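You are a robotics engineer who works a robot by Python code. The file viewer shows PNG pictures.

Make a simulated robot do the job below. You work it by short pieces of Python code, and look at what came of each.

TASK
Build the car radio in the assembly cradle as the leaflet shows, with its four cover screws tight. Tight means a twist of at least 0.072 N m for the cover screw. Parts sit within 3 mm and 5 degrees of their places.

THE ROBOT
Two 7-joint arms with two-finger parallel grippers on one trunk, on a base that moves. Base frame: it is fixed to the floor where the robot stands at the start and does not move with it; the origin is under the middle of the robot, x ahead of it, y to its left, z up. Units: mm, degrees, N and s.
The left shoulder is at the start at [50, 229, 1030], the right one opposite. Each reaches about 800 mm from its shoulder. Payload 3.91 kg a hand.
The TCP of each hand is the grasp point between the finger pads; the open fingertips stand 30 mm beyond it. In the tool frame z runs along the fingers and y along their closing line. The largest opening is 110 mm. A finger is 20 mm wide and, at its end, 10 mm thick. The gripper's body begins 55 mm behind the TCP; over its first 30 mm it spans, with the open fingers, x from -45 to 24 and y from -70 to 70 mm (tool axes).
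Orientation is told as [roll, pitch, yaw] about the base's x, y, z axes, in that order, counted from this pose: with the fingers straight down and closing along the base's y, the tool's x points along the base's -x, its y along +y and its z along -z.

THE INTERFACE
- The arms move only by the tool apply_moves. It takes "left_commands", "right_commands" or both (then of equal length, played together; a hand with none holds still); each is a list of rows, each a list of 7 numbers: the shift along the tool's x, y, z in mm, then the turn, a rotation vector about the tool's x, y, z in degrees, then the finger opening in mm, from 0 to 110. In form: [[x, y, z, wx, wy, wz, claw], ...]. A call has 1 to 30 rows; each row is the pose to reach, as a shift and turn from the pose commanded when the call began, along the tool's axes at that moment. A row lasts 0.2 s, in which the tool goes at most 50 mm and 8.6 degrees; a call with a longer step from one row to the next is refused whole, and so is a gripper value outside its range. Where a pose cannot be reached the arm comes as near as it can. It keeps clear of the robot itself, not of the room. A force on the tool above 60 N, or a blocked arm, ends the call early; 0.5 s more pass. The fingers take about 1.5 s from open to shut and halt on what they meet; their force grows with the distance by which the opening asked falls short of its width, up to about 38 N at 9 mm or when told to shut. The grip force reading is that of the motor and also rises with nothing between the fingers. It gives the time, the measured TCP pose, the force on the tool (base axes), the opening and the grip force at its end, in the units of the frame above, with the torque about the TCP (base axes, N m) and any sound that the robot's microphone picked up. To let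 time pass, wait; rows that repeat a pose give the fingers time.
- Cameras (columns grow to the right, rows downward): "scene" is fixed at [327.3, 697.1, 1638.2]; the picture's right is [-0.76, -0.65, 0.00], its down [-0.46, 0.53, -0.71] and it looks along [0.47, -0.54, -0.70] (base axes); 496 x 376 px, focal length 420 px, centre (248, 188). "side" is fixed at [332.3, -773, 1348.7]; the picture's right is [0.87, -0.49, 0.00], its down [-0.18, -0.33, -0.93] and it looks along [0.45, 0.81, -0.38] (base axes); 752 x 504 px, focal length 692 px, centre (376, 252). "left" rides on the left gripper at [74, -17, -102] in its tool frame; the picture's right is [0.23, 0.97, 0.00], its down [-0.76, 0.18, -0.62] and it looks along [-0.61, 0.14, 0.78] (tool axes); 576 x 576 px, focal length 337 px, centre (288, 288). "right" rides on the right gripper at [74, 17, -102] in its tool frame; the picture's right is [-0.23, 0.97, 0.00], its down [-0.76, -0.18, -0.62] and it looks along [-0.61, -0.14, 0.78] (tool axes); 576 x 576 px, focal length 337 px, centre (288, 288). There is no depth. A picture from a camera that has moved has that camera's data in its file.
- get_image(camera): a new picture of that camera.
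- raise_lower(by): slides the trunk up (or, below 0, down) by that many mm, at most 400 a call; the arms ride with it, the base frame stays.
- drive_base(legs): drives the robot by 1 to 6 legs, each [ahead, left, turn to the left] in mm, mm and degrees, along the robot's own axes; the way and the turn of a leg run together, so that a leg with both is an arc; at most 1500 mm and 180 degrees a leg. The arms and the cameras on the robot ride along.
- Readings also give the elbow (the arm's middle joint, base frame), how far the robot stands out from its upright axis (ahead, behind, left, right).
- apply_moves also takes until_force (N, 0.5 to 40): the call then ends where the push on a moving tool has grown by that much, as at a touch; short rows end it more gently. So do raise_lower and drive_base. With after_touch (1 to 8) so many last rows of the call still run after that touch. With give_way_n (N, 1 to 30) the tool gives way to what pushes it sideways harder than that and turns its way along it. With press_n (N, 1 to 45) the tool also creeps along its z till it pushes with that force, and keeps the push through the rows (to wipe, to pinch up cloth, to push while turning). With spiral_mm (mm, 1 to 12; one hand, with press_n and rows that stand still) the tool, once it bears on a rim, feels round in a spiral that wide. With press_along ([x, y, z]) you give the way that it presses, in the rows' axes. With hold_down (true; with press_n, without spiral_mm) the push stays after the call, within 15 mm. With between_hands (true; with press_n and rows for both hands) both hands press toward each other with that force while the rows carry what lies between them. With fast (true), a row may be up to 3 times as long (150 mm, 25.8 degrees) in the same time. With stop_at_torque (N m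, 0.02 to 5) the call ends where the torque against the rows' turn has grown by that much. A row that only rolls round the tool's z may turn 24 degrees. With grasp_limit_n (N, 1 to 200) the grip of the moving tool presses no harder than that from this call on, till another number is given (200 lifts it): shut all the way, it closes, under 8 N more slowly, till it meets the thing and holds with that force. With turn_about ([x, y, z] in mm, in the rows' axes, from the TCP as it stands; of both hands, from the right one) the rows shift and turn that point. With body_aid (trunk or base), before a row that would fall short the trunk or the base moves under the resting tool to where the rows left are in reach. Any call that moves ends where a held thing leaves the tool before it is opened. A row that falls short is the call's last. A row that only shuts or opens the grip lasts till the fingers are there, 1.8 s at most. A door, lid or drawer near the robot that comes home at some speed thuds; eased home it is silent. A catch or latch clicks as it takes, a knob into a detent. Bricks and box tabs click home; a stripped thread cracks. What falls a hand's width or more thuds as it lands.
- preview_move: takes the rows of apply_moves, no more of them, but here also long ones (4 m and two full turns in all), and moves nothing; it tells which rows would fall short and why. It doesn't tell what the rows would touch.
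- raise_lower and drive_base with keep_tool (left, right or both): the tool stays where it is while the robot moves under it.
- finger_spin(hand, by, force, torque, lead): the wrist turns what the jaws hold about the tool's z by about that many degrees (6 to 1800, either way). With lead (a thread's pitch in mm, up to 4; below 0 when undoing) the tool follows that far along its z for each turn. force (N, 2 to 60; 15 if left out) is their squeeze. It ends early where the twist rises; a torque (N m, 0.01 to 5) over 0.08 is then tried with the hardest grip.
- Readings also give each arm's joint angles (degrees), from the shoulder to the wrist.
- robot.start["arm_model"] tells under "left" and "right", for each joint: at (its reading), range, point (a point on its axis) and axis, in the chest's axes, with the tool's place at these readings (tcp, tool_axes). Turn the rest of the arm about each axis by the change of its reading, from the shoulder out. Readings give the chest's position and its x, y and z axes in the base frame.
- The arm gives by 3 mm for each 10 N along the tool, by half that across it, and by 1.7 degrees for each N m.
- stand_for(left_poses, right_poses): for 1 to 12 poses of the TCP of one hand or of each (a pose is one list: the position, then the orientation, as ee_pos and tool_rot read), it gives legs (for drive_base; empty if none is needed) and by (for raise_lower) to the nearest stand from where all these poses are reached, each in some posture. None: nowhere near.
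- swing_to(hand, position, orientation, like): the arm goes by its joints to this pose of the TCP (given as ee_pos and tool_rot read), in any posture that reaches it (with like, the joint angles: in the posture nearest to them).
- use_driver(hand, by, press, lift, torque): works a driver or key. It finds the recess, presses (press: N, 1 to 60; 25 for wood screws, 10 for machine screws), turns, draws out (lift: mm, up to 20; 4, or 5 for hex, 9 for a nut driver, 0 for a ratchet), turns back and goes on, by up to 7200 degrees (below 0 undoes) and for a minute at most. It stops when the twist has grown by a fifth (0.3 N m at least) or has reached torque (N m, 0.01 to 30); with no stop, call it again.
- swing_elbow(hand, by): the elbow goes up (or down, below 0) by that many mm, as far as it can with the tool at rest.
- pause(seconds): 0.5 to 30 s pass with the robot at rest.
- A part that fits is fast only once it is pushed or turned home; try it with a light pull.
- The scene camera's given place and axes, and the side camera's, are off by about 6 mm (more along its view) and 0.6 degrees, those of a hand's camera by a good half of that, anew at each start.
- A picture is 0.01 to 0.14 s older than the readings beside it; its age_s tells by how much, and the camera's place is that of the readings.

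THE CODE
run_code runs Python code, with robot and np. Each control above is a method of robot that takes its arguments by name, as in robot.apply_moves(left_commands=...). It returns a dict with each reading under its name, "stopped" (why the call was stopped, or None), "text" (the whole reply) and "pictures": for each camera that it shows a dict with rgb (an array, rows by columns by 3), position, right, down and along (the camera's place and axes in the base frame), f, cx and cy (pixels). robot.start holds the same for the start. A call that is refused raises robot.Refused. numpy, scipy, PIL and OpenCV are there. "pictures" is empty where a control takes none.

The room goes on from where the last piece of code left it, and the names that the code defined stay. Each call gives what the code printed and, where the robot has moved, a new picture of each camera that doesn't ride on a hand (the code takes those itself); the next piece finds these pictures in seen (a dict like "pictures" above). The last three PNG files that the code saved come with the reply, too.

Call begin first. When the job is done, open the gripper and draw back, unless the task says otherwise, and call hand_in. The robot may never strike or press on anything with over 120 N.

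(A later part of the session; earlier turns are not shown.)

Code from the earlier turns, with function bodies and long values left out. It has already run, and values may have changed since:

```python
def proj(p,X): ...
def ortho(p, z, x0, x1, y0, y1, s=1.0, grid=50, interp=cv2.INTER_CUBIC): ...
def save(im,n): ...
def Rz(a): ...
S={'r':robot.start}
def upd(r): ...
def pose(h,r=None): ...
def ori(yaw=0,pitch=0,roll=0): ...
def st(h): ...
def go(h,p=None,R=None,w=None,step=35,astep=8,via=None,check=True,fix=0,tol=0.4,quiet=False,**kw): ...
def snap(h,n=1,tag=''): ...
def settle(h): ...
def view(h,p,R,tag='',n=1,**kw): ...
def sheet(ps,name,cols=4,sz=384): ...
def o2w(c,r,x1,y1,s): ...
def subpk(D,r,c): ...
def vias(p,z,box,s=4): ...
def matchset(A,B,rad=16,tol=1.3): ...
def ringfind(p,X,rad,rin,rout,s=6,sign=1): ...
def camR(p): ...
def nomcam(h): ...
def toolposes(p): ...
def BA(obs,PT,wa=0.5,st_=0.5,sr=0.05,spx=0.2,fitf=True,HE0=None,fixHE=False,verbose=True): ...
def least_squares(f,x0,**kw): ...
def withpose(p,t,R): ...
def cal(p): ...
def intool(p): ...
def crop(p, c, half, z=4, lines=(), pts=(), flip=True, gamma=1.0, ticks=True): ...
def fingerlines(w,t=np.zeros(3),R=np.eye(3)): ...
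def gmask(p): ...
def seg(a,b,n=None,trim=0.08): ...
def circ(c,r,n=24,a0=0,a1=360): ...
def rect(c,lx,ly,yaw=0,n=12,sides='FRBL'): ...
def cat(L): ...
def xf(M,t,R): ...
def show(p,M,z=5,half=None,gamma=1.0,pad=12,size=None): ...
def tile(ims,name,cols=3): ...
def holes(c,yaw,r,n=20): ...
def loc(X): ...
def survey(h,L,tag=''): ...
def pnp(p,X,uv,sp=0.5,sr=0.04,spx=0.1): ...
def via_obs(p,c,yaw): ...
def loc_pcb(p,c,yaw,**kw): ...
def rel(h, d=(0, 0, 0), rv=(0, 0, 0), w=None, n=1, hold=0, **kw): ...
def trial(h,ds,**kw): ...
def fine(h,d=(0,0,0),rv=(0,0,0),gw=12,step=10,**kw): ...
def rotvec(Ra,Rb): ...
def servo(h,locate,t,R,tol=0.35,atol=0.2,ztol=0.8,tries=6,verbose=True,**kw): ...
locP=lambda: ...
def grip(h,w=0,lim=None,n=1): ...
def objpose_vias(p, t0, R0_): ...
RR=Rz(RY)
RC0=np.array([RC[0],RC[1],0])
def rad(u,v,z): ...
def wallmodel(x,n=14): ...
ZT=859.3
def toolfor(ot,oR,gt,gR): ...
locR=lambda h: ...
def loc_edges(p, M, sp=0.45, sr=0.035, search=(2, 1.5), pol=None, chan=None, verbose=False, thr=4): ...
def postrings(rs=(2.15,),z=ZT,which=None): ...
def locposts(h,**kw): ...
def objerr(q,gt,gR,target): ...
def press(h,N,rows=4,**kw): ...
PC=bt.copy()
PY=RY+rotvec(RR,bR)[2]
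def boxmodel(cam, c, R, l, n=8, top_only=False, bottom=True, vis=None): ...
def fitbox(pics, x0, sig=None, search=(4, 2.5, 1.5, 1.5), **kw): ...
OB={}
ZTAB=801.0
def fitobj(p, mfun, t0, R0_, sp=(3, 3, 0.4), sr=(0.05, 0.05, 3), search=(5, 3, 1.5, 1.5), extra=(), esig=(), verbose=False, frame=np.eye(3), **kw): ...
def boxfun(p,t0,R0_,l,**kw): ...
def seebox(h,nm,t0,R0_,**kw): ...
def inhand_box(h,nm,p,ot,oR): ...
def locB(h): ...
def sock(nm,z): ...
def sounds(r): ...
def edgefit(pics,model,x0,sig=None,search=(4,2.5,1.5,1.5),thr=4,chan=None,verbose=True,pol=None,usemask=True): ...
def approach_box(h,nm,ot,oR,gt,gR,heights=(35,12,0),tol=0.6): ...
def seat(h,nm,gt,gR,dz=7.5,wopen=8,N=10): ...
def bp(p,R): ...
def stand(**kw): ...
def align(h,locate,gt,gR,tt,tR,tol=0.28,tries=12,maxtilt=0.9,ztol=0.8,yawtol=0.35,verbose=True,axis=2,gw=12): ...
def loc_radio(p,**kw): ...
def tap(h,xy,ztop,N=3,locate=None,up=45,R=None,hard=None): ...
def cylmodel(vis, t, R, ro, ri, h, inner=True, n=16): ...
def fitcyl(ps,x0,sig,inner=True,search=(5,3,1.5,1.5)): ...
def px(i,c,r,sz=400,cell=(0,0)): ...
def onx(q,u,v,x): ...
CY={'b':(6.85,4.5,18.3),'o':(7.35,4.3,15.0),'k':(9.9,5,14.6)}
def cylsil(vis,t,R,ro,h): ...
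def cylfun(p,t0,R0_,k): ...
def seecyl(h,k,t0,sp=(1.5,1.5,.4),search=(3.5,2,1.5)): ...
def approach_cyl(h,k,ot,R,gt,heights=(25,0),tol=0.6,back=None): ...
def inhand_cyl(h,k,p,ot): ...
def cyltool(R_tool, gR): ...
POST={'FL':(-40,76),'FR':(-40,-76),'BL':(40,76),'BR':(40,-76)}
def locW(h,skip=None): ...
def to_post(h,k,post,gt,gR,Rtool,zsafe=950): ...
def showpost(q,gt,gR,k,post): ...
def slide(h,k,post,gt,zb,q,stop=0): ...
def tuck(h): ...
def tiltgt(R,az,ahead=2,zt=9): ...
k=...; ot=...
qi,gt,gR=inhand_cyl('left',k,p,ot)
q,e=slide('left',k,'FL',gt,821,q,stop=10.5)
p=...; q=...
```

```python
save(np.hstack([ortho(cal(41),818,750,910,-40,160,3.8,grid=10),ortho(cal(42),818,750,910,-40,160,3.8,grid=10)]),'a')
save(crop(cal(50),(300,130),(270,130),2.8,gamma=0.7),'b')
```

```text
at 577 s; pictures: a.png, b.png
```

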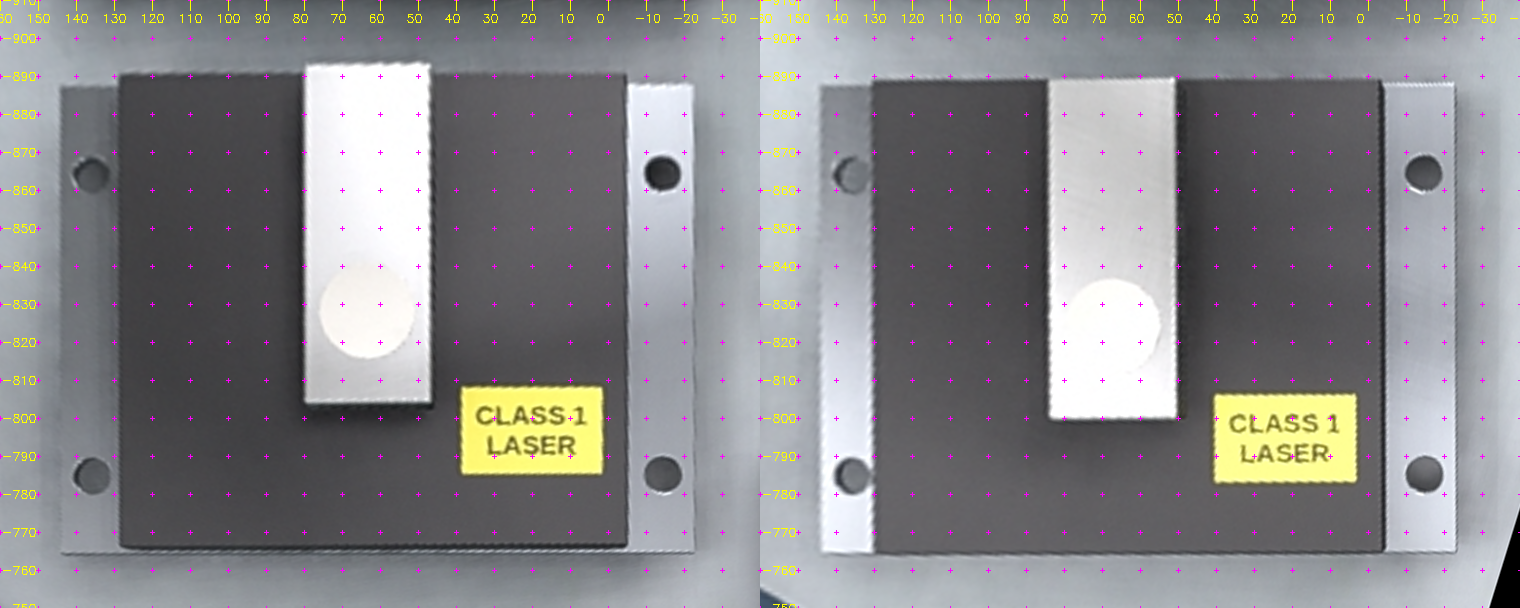

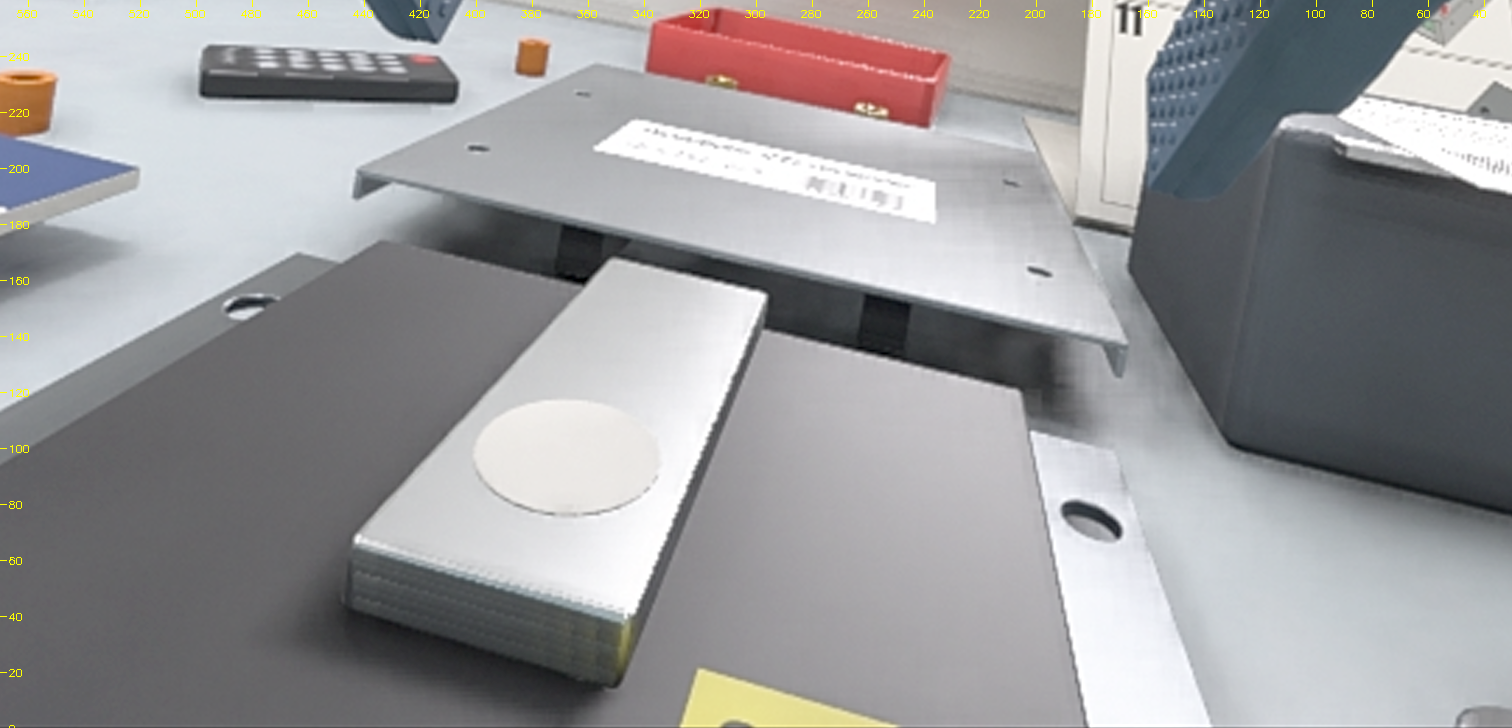

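```python
ps=[cal(i) for i in (40,41,42,43,23,214,215)]
xh=edgefit(ps,lambda x,k:holes(x[:3],x[3],x[4]),[824.8,60.7,817,0.1,4.6],search=(2.5,1.5,1.5))
CDc=xh[:3].copy();CDy=xh[3]
def cdl(X): return Rz(-CDy)@(np.array(X)-CDc)
fits={}
for nm_,x0 in [('plate',[826.5,60.7,817,124,168]),('body',[826.5,60.7,826,123,130]),('bar',[844,60.7,833,86,32]),('label',[794.5,20,826,22,36])]:
    x=edgefit(ps,lambda x,k:rect(x[:3],x[3],x[4],CDy,14,sides='RL' if nm_=='plate' else 'FRBL'),x0,sig=[3,3,4,3,3],search=(4,2,1.5));fits[nm_]=np.r_[cdl(x[:3]),x[3:]];print(nm_,fits[nm_])
def cdmodel(parts=('holes','bar','label','body')):
    L=[holes([0,0,0],0,4.55)] if 'holes' in parts else []
    for n_ in parts:
        if n_!='holes': f=fits[n_];L.append(rect(f[:3],f[3],f[4],0,12))
    return cat(L)
tile([show(p,xf(cdmodel(),CDc,Rz(CDy)),size=750) for p in ps[1:3]],'a')
```

```text
fit [824.82  61.16 815.62   0.16   4.77] n [57, 80, 80, 80, 58, 45, 64] med px 0.32 inl 0.71
fit [826.5   60.94 816.78 124.   167.65] n [24, 27, 28, 27, 23, 15, 25] med px 0.26 inl 0.78
plate [  1.67  -0.22   1.16 124.   167.65]
fit [826.17  60.8  822.7  122.91 132.19] n [44, 54, 56, 56, 36, 41, 38] med px 0.32 inl 0.67
body [  1.35  -0.36   7.08 122.91 132.19]
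fit [842.32  61.15 831.37  84.68  31.4 ] n [32, 56, 56, 56, 30, 52, 56] med px 0.28 inl 0.73
bar [17.5  -0.05 15.74 84.68 31.4 ]
fit [794.86  20.2  823.68  22.4   36.3 ] n [56, 56, 56, 56, 56, 56, 54] med px 0.30 inl 0.76
label [-30.07 -40.88   8.06  22.4   36.3 ]
at 577 s; pictures: a.png
```

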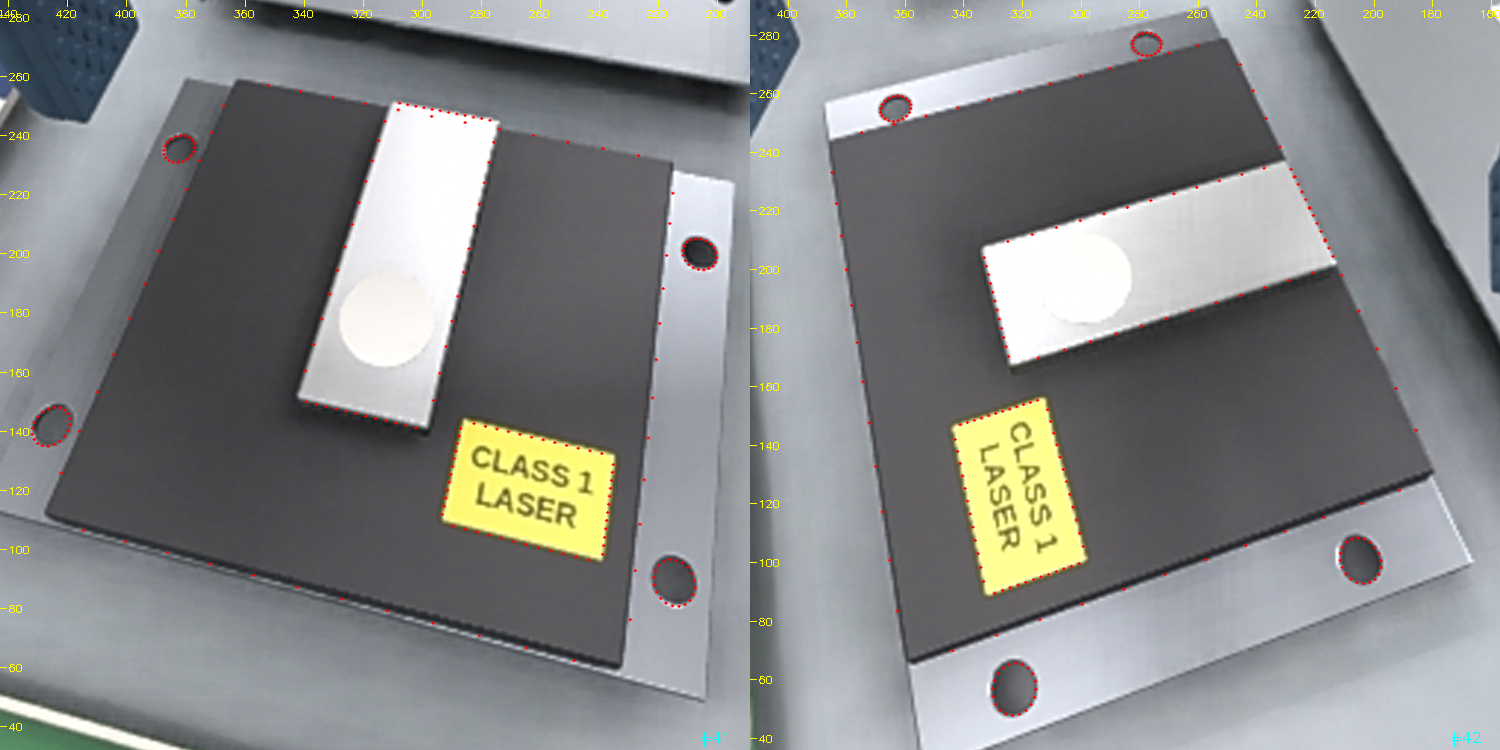

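```python
CDc[2]=816.8
for n_ in fits: fits[n_][2]-=1.18
fits['body'][2]=fits['label'][2]=6.8
for it in range(2):
    ps=[loc_edges(cal(i),xf(cdmodel(('holes','bar','label')),CDc,Rz(CDy))) for i in (40,41,42,43,23,214,215)]
    for nm_ in ('bar','label'):
        f=fits[nm_];x=edgefit(ps,lambda x,k:xf(rect(x[:3],x[3],x[4],0,14),CDc,Rz(CDy)),f,sig=[3,3,4,3,3],search=(1.5,1.5),verbose=it==1);fits[nm_]=x
MCD=cdmodel(('holes','bar','label'))
locCD=lambda: loc_edges(cal(snap('left')),xf(MCD,CDc,Rz(CDy)),sp=.6,search=(2.5,1.5,1.5))
Rg=ori(CDy);tg=CDc+Rz(CDy)@[2,0,38.2]
go('left',tg+[0,0,50],Rg,w=46,via=[([720,-100,970],ori(90)),(tg+[0,0,110],Rg)]);settle('left')
q=servo('left',locCD,tg+[0,0,14],Rg,tol=0.8,atol=0.4,tries=2)
q=servo('left',locCD,tg,Rg,tol=0.6,atol=0.4,tries=2,until_force=5,step=3)
save(show(q,xf(MCD,CDc,Rz(CDy)),half=(288,170),z=2.4),'a')
```

```text
fit [17.52  0.03 14.9  84.73 31.54] n [32, 56, 56, 56, 30, 51, 56] med px 0.10 inl 0.99
fit [-30.05 -40.96   7.28  22.4   36.37] n [56, 56, 56, 56, 56, 56, 56] med px 0.09 inl 1.00
left p [825.5   63.79 906.1 ] rpy [ 0.1 -0.1  0.1] F [ 0.08 -0.63 -0.5 ] T [ 0.04 -0.01  0.02] w 45.7 gf 0.1 q [61.0, 105.7, -87.9, 114.7, -94.1, 63.2, -113.2] stop None
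 servo e [  1.65  -1.47 -40.4 ] rv [-0.06  0.22  0.09] res 0.23 159
 servo e [ 0.08 -0.4   0.41] rv [-0.11  0.22  0.06] res 0.3 149
 servo e [  0.09  -0.4  -13.59] rv [-0.11  0.22  0.05] res 0.32 149
 servo e [0.11 0.12 0.05] rv [-0.06  0.12  0.08] res 0.32 150
at 586 s; pictures: scene, side, a.png
```

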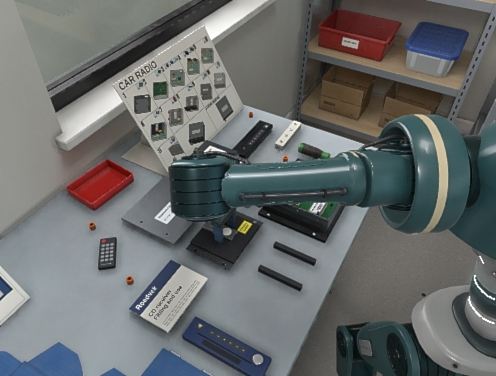

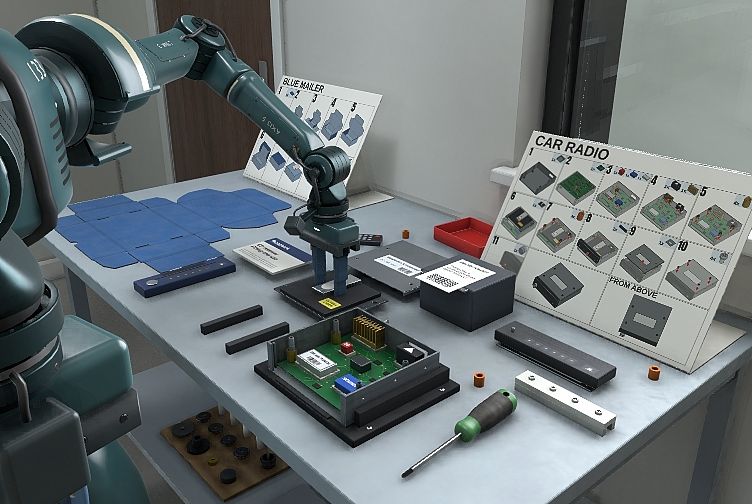

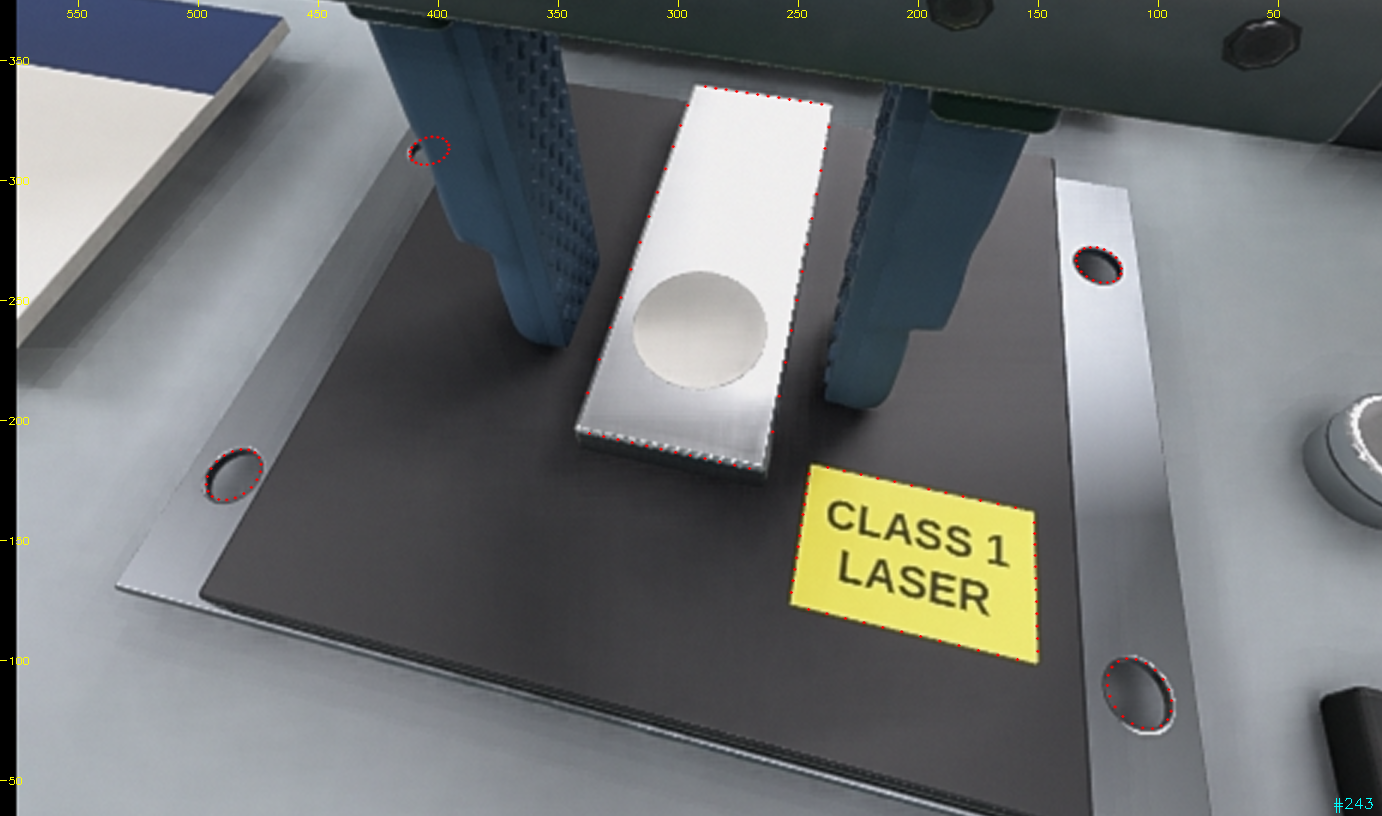

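```python
grip('left',0,200,n=2);fine('left',(0,0,15));upd(robot.pause(seconds=1));st('left')
g0=q['R'].T@(CDc-q['t']);G0=q['R'].T@Rz(CDy)
qi=intool(snap('left'));gt,gR=fitobj(qi,lambda t,R,e,k:xf(MCD,t,R),g0,G0,sp=(.6,.6,.5),sr=(.4,.8,.4),search=(2.5,1.5,1.5))
print(g0,gt,rotvec(G0,gR),S['fit']['n'],S['fit']['med'])
if np.abs(rotvec(G0,gR)).max()<1.5:
    t1,R1=toolfor(rad(0,0,895),RR,gt,gR);p0,_=pose('left')
    go('left',t1,R1,via=[([p0[0],p0[1],t1[2]+5],None)],step=22);settle('left')
    qi=intool(snap('left'));gt2,gR2=fitobj(qi,lambda t,R,e,k:xf(MCD,t,R),gt,gR,sp=(.6,.6,.5),sr=(.4,.8,.4),search=(2.5,1.5,1.5));print(gt2-gt,rotvec(gR,gR2))
    q,e,rv=align('left',lambda:locR('left'),gt,gR,rad(0,0,866),RR,tol=0.8,tries=2,maxtilt=0.3)
    save(crop(q,(288,190),(288,190),2.4,lines=[circ(rad(a,b,ZT),3.3,24,0,359.9)[0] for a in (-40,40) for b in (-76,76)]+[[rad(-72.5,s_*89,ZT),rad(92.5,s_*89,ZT)] for s_ in (1,-1)]),'a')
```

```text
left p [827.47  61.46 853.2 ] rpy [ 0.1 -0.1  0.2] F [ 0.59 -0.12  1.  ] T [ 0.12 -0.14 -0.02] w 31.6 gf 38.6 q [56.7, 99.9, -92.9, 109.7, -97.8, 54.4, -111.1] stop None
left p [827.59  63.06 868.7 ] rpy [ 0.1 -0.1  0.2] F [ 0.45  0.72 -2.3 ] T [-0.02  0.   -0.03] w 31.6 gf 38.1 q [57.3, 101.7, -91.1, 111.2, -96.7, 56.7, -111.8] stop None
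[ 1.97  0.08 38.15] [ 1.9   0.03 38.26] [-0.19 -0.17 -0.06] 149 0.2485974113201469
left p [ 687.84 -164.6   933.7 ] rpy [ 0.2 -0.2  0.2] F [ 0.28  0.35 -2.8 ] T [-0.03  0.05 -0.03] w 31.6 gf 37.8 q [68.0, 64.8, -79.7, 120.9, -103.0, 86.6, -67.5] stop None
[ 0.   -0.01  0.09] [-0.04 -0.02 -0.04]
 align 1 e [0.13 0.13 0.57] rv [-0.2   0.12 -0.14] res 0.00 None OK
at 595 s; pictures: scene, side, a.png
```

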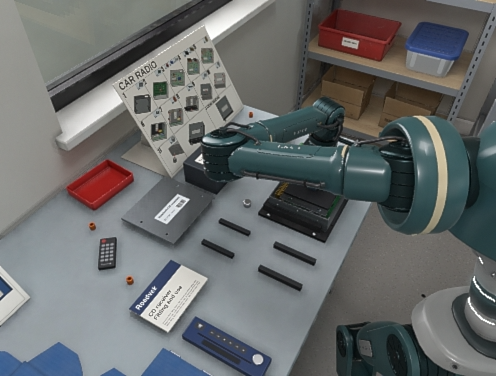

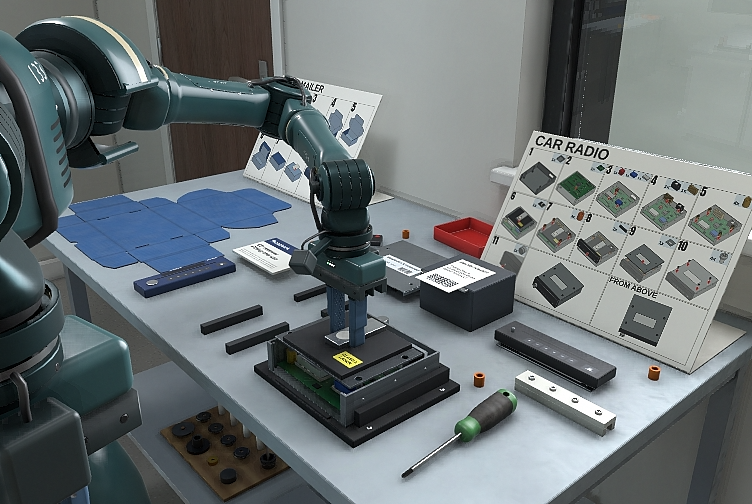

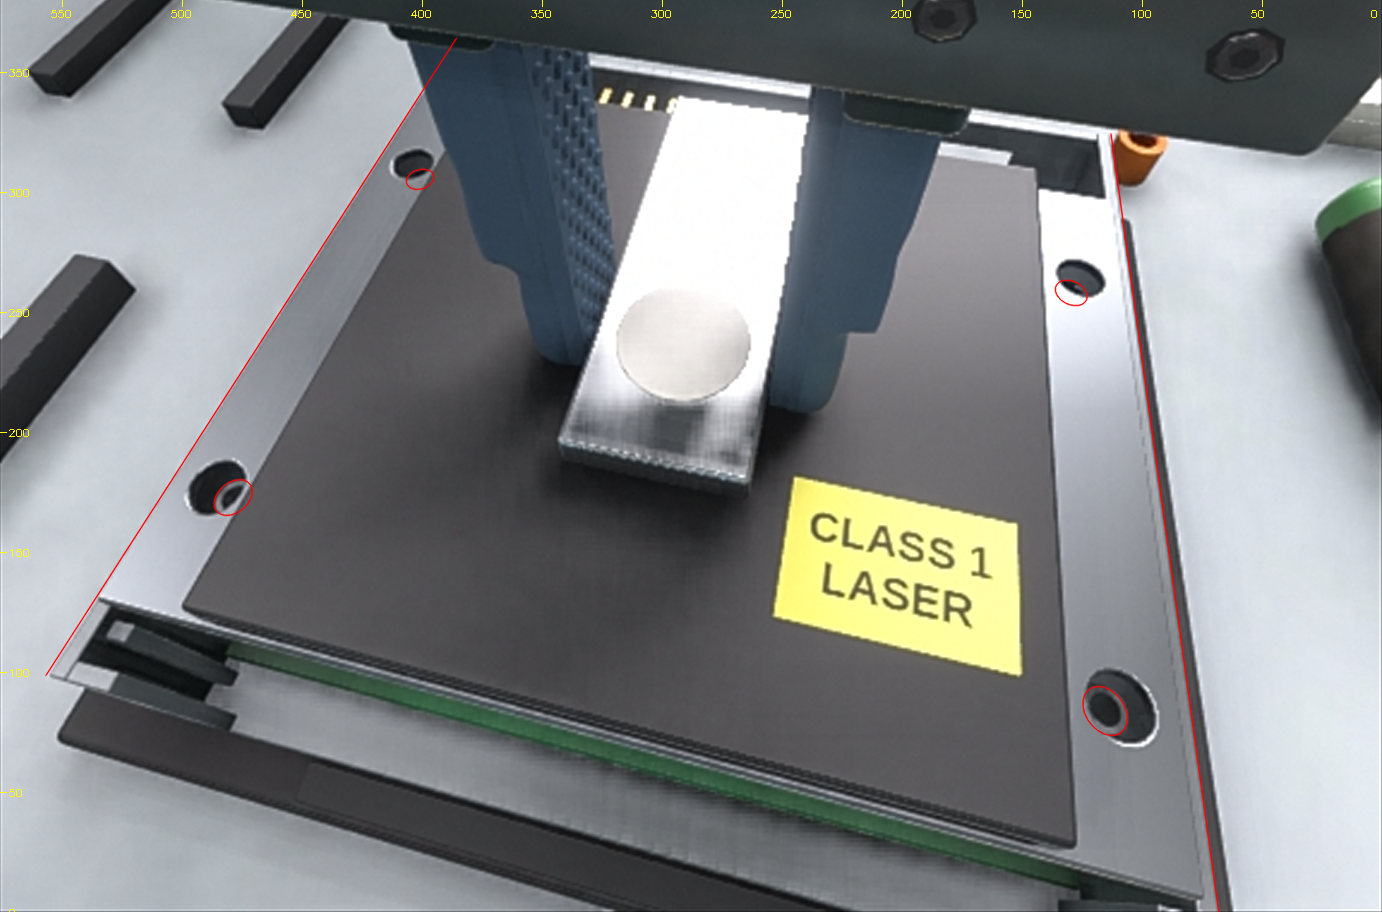

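```python
def locCDposts():
    p=cal(snap('left'))
    M=cat([postrings(which=[(-40,76),(-40,-76)]),xf(cat([seg([-72.5,-88.9,ZT],[80,-88.9,ZT],16),seg([-72.35,89,ZT],[-72.35,79,ZT],4,.2),seg([-72.35,-79,ZT],[-72.35,-89,ZT],4,.2),seg([-62,88.9,ZT],[-72,88.9,ZT],4,.2),seg([89.6,-20,ZT],[89.6,20,ZT],5)]),RC0,RR)])
    return loc_edges(p,M,sp=.5,search=(2,1.5,1.2))
q,e,rv=align('left',locCDposts,gt,gR,rad(0,0,863.3),RR,tol=0.4,maxtilt=0.3,ztol=.7)
print(q['dx'])
tile([crop(q,proj(q,rad(a,b,ZT)),22,8,lines=[circ(rad(a,b,ZT),r_,24,0,359.9)[0] for r_ in (3.3,2.15)],gamma=0.7) for a in (40,-40) for b in (76,-76)],'a',4)
if q['ok']:
    r=fine('left',(0,0,-9),step=1.2,until_force=4);sounds(r);st('left')
    if not r['stopped']:
        r=fine('left',(0,0,-14.5),step=1,until_force=5);sounds(r);st('left')
    q=locW('left');print(q['t']+q['R']@gt-rad(0,0,0),rotvec(RR,q['R']@gR));save(crop(q,(288,190),(288,190),2.2),'b')
```

```text
align 1 e [ 0.2  -0.12 -0.3 ] rv [-0.25  0.18 -0.13] res 0.17 60 OK
[ 0.08  0.03 -0.09  0.   -0.01 -0.02]
[]
left p [ 687.15 -163.44  891.4 ] rpy [ 0.1 -0.1  0.2] F [-0.1   0.02 -2.8 ] T [-0.01  0.01 -0.03] w 31.6 gf 38.0 q [63.4, 63.6, -82.1, 118.4, -108.1, 81.6, -67.9] stop None
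STOP stopped in row 16 (left hand): the force on the tool changed by as much as was asked; the commanded pose now lies on the row's line, as far along as the tool got
["stopped in row 16 (left hand): the force on the tool changed by as much as was asked; the commanded pose now lies on the row's line, as far along as the tool got"]
left p [ 688.03 -163.62  880.5 ] rpy [ 0.1 -0.2  0.2] F [-0.24 -0.16 -2.3 ] T [-0.02 -0.03 -0.01] w 31.6 gf 37.5 q [62.1, 63.2, -82.8, 117.5, -109.5, 80.2, -68.0] stop stopped in row 16 (left hand): the force on the tool changed by as much as was asked; the commanded pose now lies on the row's line, as far along as the tool got
[  0.29  -0.09 842.22] [ 0.19 -0.26  0.1 ]
at 601 s; pictures: scene, side, a.png, b.png
```

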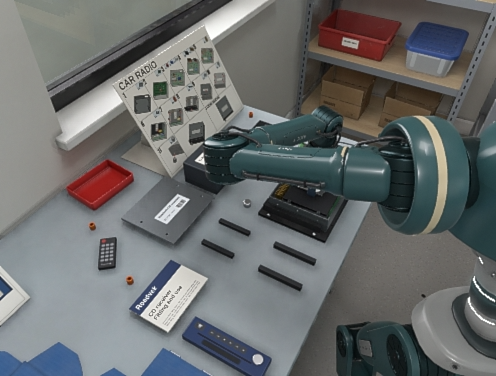

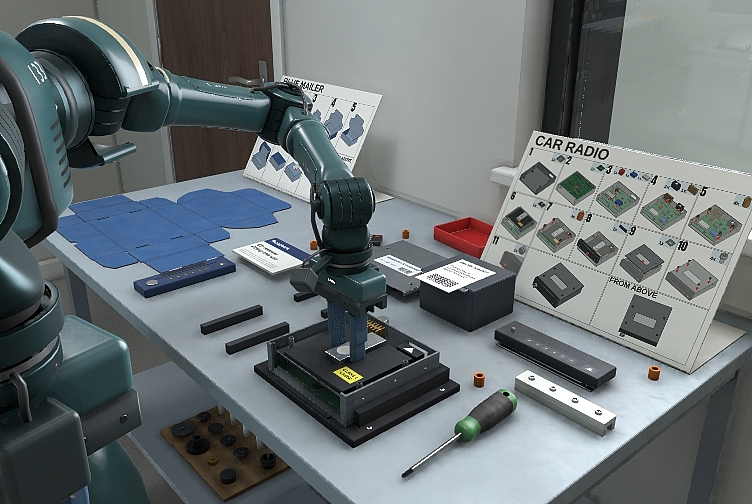

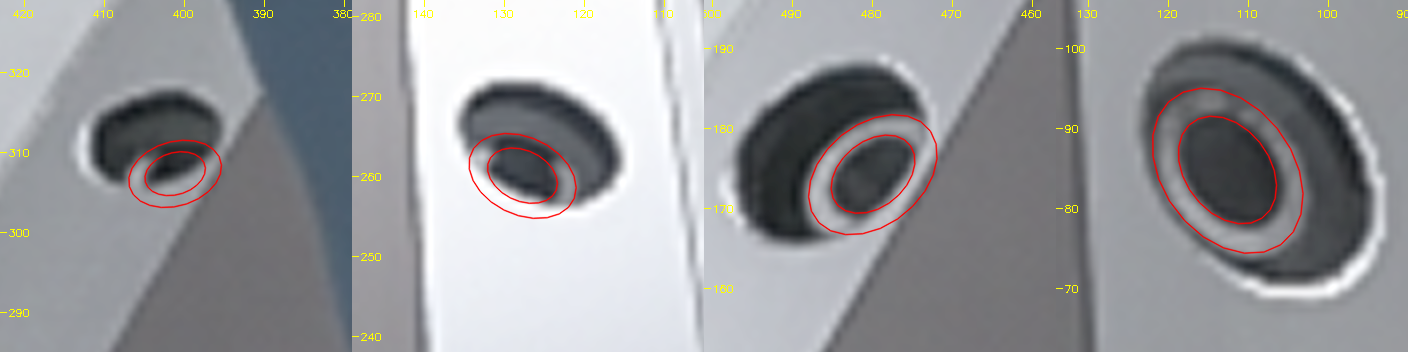

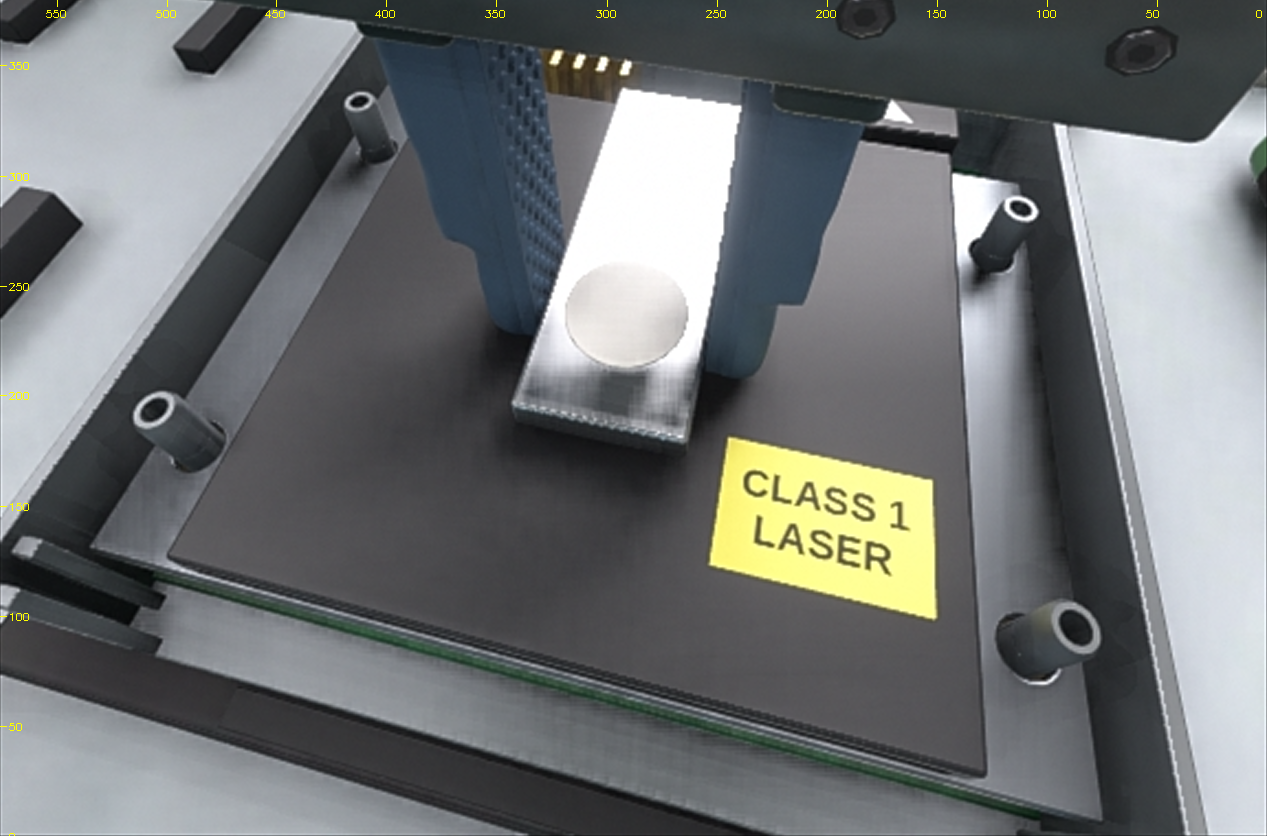

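```python
press('left',10);r=grip('left',44);sounds(r);fine('left',(0,0,60))
res=[]
for t,R in [([690,-163,960],ori(0)),([690,-163,960],ori(90))]:
    res.append(loc_radio(cal(view('left',t,R,w=100))))
ct,cR=fitobj(res,lambda t,R,e,k:xf(MCD,t,R),rad(0,0,842),RR,sp=(1,1,2),sr=(1,1,1),search=(2.5,1.5,1.5));print(ct-rad(0,0,0),rotvec(RR,cR),S['fit']['med'])
save(crop(res[0],(288,190),(288,190),2.2),'a')
```

```text
left p [ 688.01 -163.72  880.5 ] rpy [ 0.1 -0.2  0.2] F [0.51 2.55 6.  ] T [ 0.    0.   -0.05] w 31.6 gf 38.1 q [62.0, 63.1, -82.7, 117.3, -109.5, 80.2, -68.1] stop None
[]
left p [ 688.19 -163.86  880.7 ] rpy [ 0.1 -0.2  0.2] F [ 0.55  0.2  -0.9 ] T [ 0.    0.01 -0.03] w 43.4 gf 0.2 q [62.0, 63.2, -82.6, 117.4, -109.5, 80.3, -68.1] stop None
[]
[  0.15  -0.09 842.56] [-0.54 -0.36  0.13] 0.21825588732579654
at 610 s; pictures: scene, side, a.png
```

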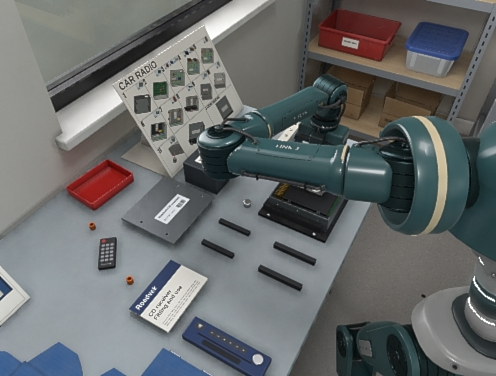

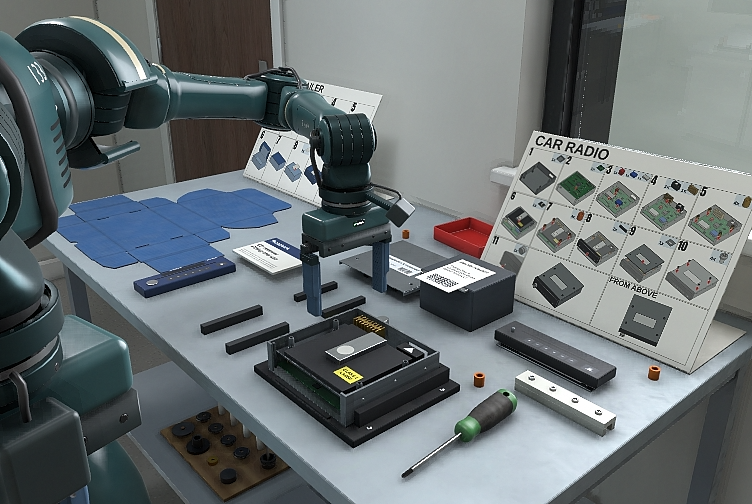

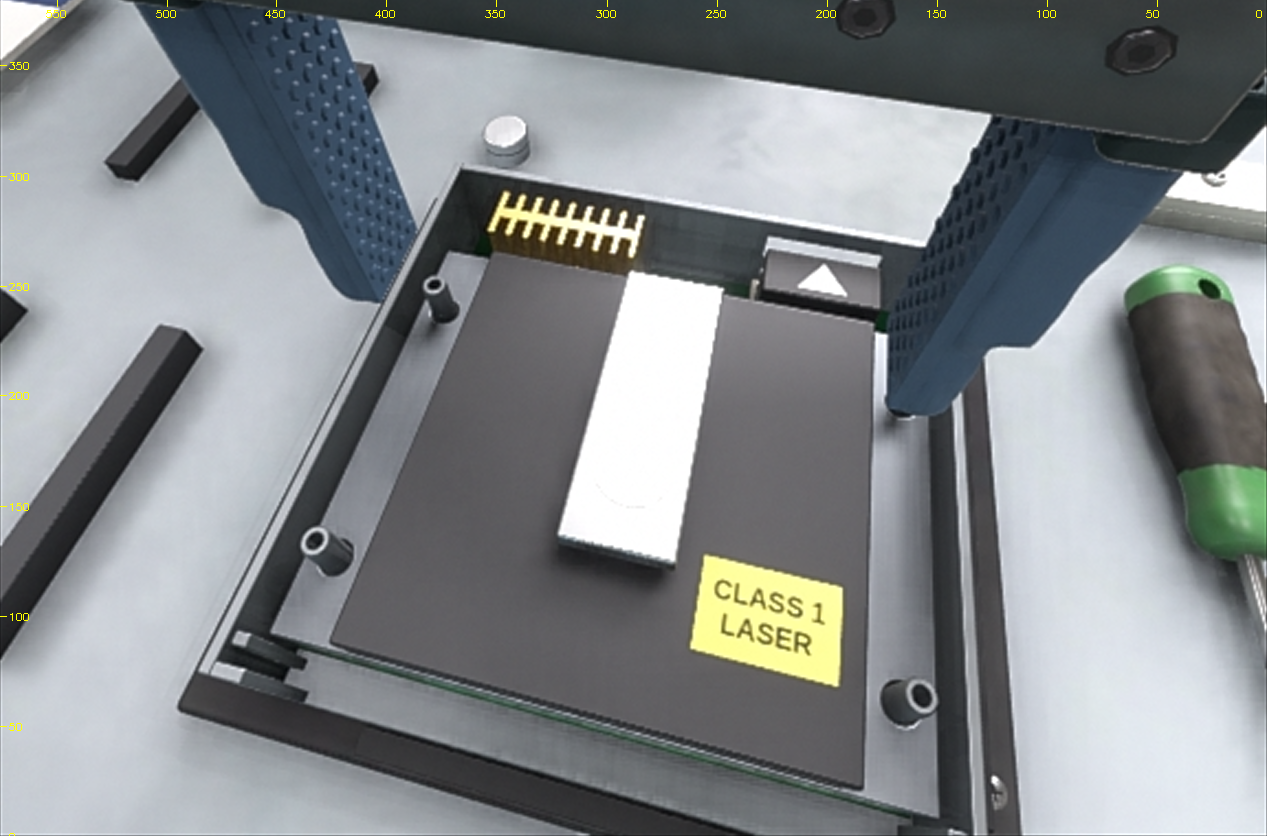

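```python
k='o4';ot=np.r_[OB[k][:2],ZTAB];Rg=ori(10);gt=np.array([-3.,0,38.8]);t=ot-Rg@gt
go('left',t+[0,0,50],Rg,w=29,via=[([800,0,970],ori(40)),(t+[0,0,110],Rg)]);settle('left')
p,ot=approach_cyl('left',k,ot,Rg,gt);a=show(p,S['M'],size=600,half=80)
grip('left',0,20,n=2);fine('left',(0,0,45))
qi,gt,gR=inhand_cyl('left',k,p,ot);tile([a,show(qi,S['M'],size=600,half=50)],'b')
go('left',[850,100,950],ori(45))
q,e,oR=to_post('left',k,'FL',gt,gR,ori(90),zsafe=940)
save(showpost(q,gt,gR,k,'FL'),'a')
```

```text
left p [941.82 278.95 889.9 ] rpy [ 0.3 -0.1 10.1] F [-0.21  0.96 -0.7 ] T [ 0.01 -0.    0.  ] w 29.0 gf 0.1 q [66.8, 109.5, -103.7, 72.2, -69.9, 59.4, -157.0] stop None
o4 [948.54 279.37 801.05] [0.12 0.2 ] n 38 med 0.11
o4 [948.91 279.84 801.09] [0.1 0.3] n 38 med 0.14
o4 [948.43 279.24 801.08] [0.07 0.43] n 38 med 0.17
left over [-0.4  -0.43 -0.01] [ 0.08  0.17 -0.19]
left p [945.39 279.45 839.6 ] rpy [-0.1 -0.1 10.2] F [ 0.49 -1.12  0.2 ] T [ 0.02 -0.    0.02] w 13.2 gf 18.3 q [67.4, 103.1, -114.3, 66.2, -61.7, 51.3, -161.3] stop None
in hand [-2.58  0.03 38.69] was [-2.43  0.   38.82] drot [ 0.    0.08 -0.  ] [0.21 0.13] n 12 med 0.15
left p [848.15 100.75 946.8 ] rpy [ 0.2 -0.4 44.8] F [0.35 0.23 0.2 ] T [ 0.04 -0.02  0.01] w 13.1 gf 18.1 q [57.3, 112.6, -80.1, 111.8, -86.3, 66.7, -78.9] stop None
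left p [646.41 -92.8  928.3 ] rpy [ 0.3  0.3 90.2] F [ 0.02  0.1  -0.1 ] T [ 0.02 -0.02  0.02] w 13.1 gf 18.1 q [61.7, 76.4, -79.0, 137.8, -106.7, 83.4, 28.5] stop None
 align 1 e [ 0.16 -0.28  0.45] rv [ 0.01 -0.47 -0.16] res 0.14 49 OK
 align 1 e [ 0.08 -0.11  0.34] rv [-0.28 -0.   -0.21] res 0.12 43 OK
at 627 s; pictures: scene, side, b.png, a.png
```

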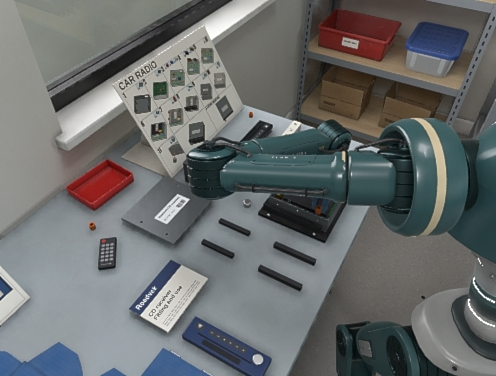

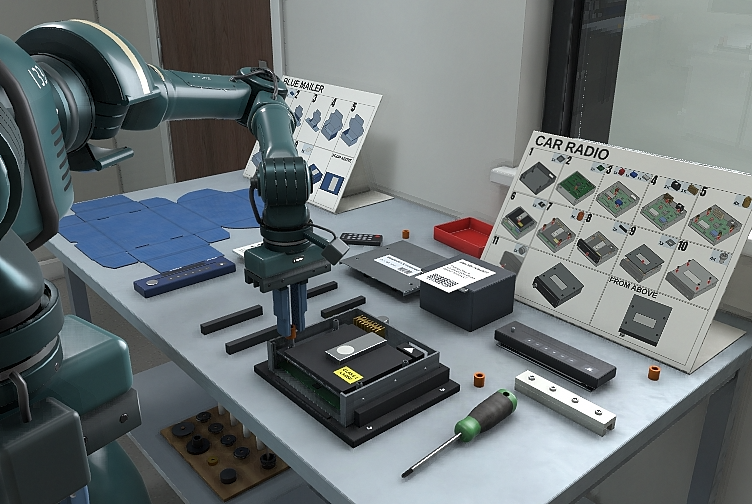

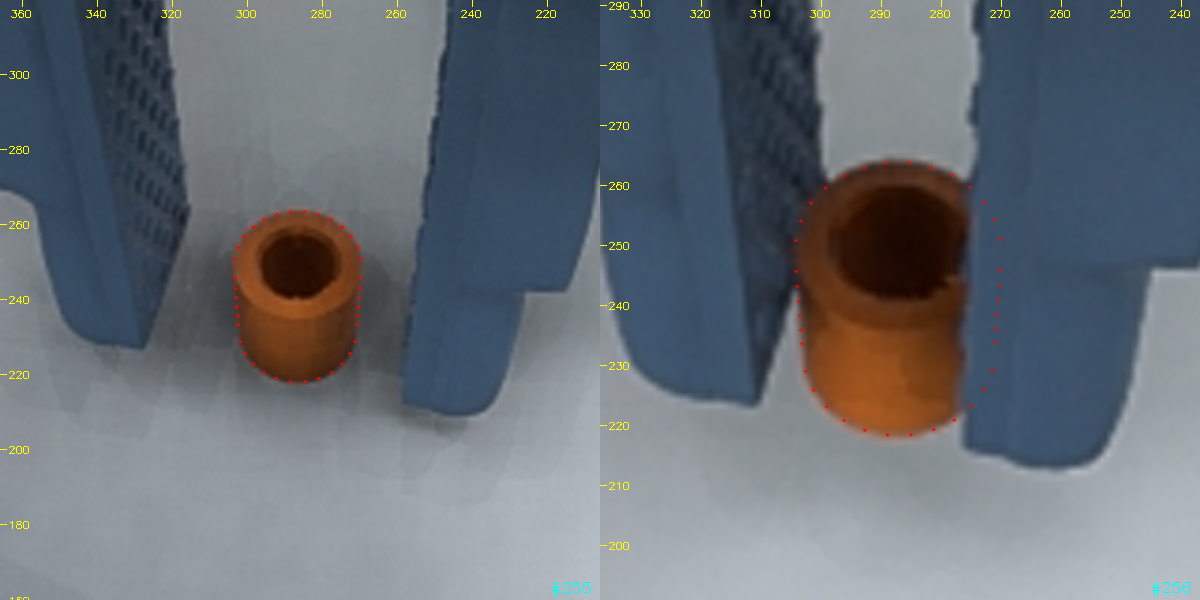

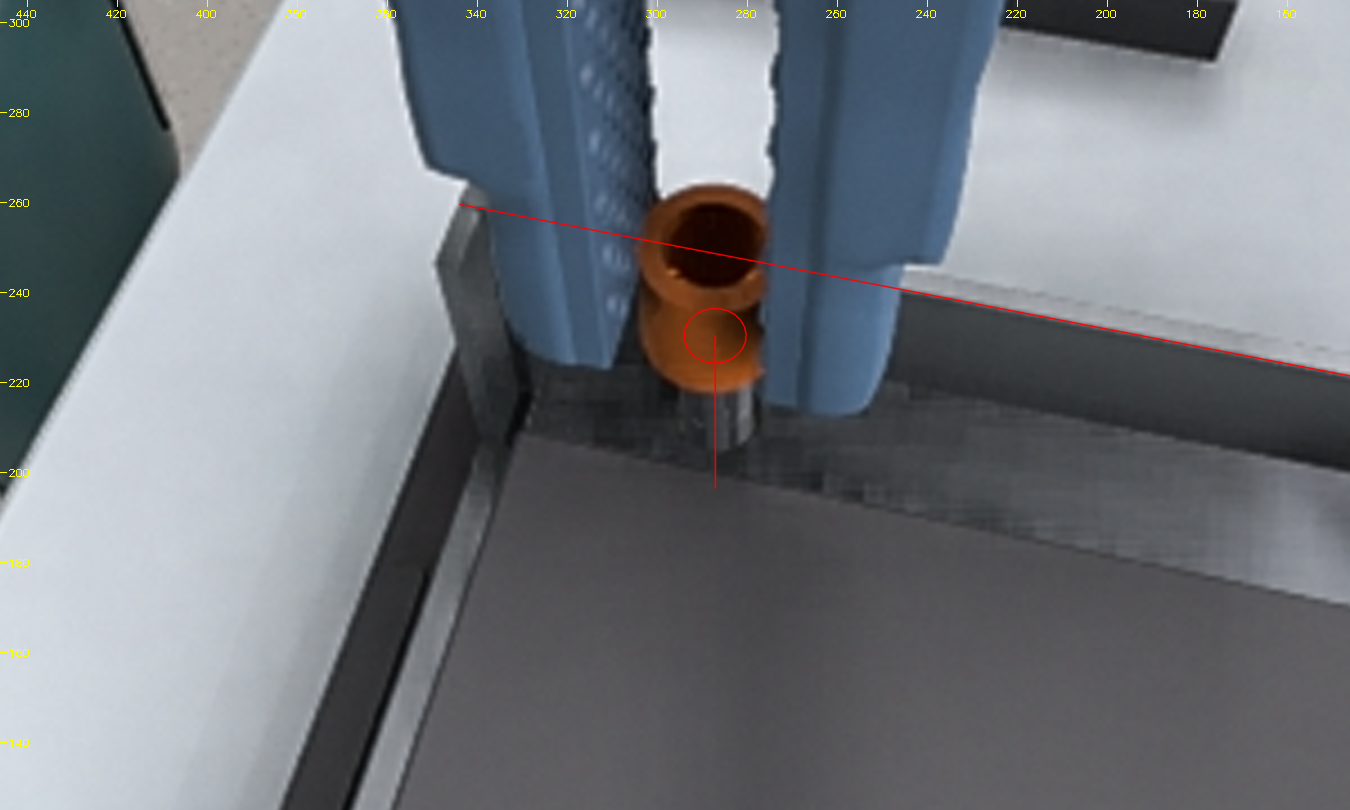

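```python
CY['o']=(7.45,4.4,15.4)
q,e=slide('left',k,'FL',gt,842.2,q)
if abs(e[2])<1.2:
    press('left',6);r=grip('left',19);sounds(r);fine('left',(0,0,50));q=locW('left');save(showpost(q,gt,gR,k,'FL'),'a')
    go('left',[900,100,1040],ori(30,-20),via=[([700,-60,980],None)],w=29)
    upd(robot.raise_lower(by=-90))
    k='o3';ot=np.r_[OB[k][:2],ZTAB];Rg=ori(8,-25);gt=tiltgt(Rg,8,zt=7.5);t=ot-Rg@gt
    go('left',t+[0,0,50],Rg,via=[(t+[-20,0,100],Rg)]);settle('left')
    p,ot=approach_cyl('left',k,ot,Rg,gt);save(show(p,S['M'],size=600,half=60),'b');st('left')
```

```text
STOP stopped in row 10 (left hand): the force on the tool changed by as much as was asked; the commanded pose now lies on the row's line, as far along as the tool got
["stopped in row 10 (left hand): the force on the tool changed by as much as was asked; the commanded pose now lies on the row's line, as far along as the tool got"]
left p [646.1  -90.29 881.9 ] rpy [ 0.  -0.5 90.2] F [-0.43 -0.63  0.5 ] T [-0.01 -0.03 -0.01] w 13.1 gf 18.0 q [56.0, 73.8, -82.7, 134.2, -114.4, 79.0, 29.1] stop stopped in row 10 (left hand): the force on the tool changed by as much as was asked; the commanded pose now lies on the row's line, as far along as the tool got
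spacer at [0.22 0.28 0.44]
left p [645.98 -90.37 881.8 ] rpy [-0.1 -0.5 90.2] F [-0.41  2.02  5.4 ] T [ 0.04 -0.06  0.  ] w 13.1 gf 17.9 q [55.9, 73.7, -82.6, 134.2, -114.6, 79.1, 29.2] stop None
[]
left p [646.1  -90.29 881.9 ] rpy [ 0.  -0.5 90.2] F [-0.57  0.22  0.2 ] T [ 0.02 -0.05  0.  ] w 19.4 gf 0.0 q [55.9, 73.8, -82.6, 134.3, -114.5, 79.0, 29.1] stop None
[]
left p [ 900.06  100.68 1038.2 ] rpy [ -0.4 -19.8  30. ] F [ 0.57 -0.22  0.4 ] T [-0.02  0.02  0.  ] w 29.3 gf 0.0 q [65.5, 111.5, -68.7, 113.9, -102.5, 85.1, -88.0] stop None
left p [1125.3   199.82  885.5 ] rpy [  0.7 -25.2   7.9] F [ 0.8  -0.57 -0.7 ] T [ 0.01 -0.   -0.02] w 29.3 gf 0.0 q [61.3, 88.4, -72.2, 45.3, -93.7, 58.7, -155.3] stop None
o3 [1139.28  203.03  801.08] [-0.03  0.4 ] n 38 med 0.11
o3 [1139.23  203.02  801.09] [-0.05  0.47] n 38 med 0.10
o3 [1137.89  203.41  801.  ] [-0.14  0.53] n 38 med 0.13
o3 [1139.99  203.03  801.32] [-0.05  0.64] n 38 med 0.08
left over [ 1.61  0.03 -1.03] [ 0.24  0.05 -0.06]
left p [1124.12  200.57  836.4 ] rpy [ -0.3 -25.    8.2] F [-0.24 -0.67  1.6 ] T [0.   0.01 0.01] w 29.3 gf 0.0 q [54.5, 86.0, -75.8, 42.4, -85.7, 50.7, -156.3] stop None
at 646 s; pictures: scene, side, a.png, b.png
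```

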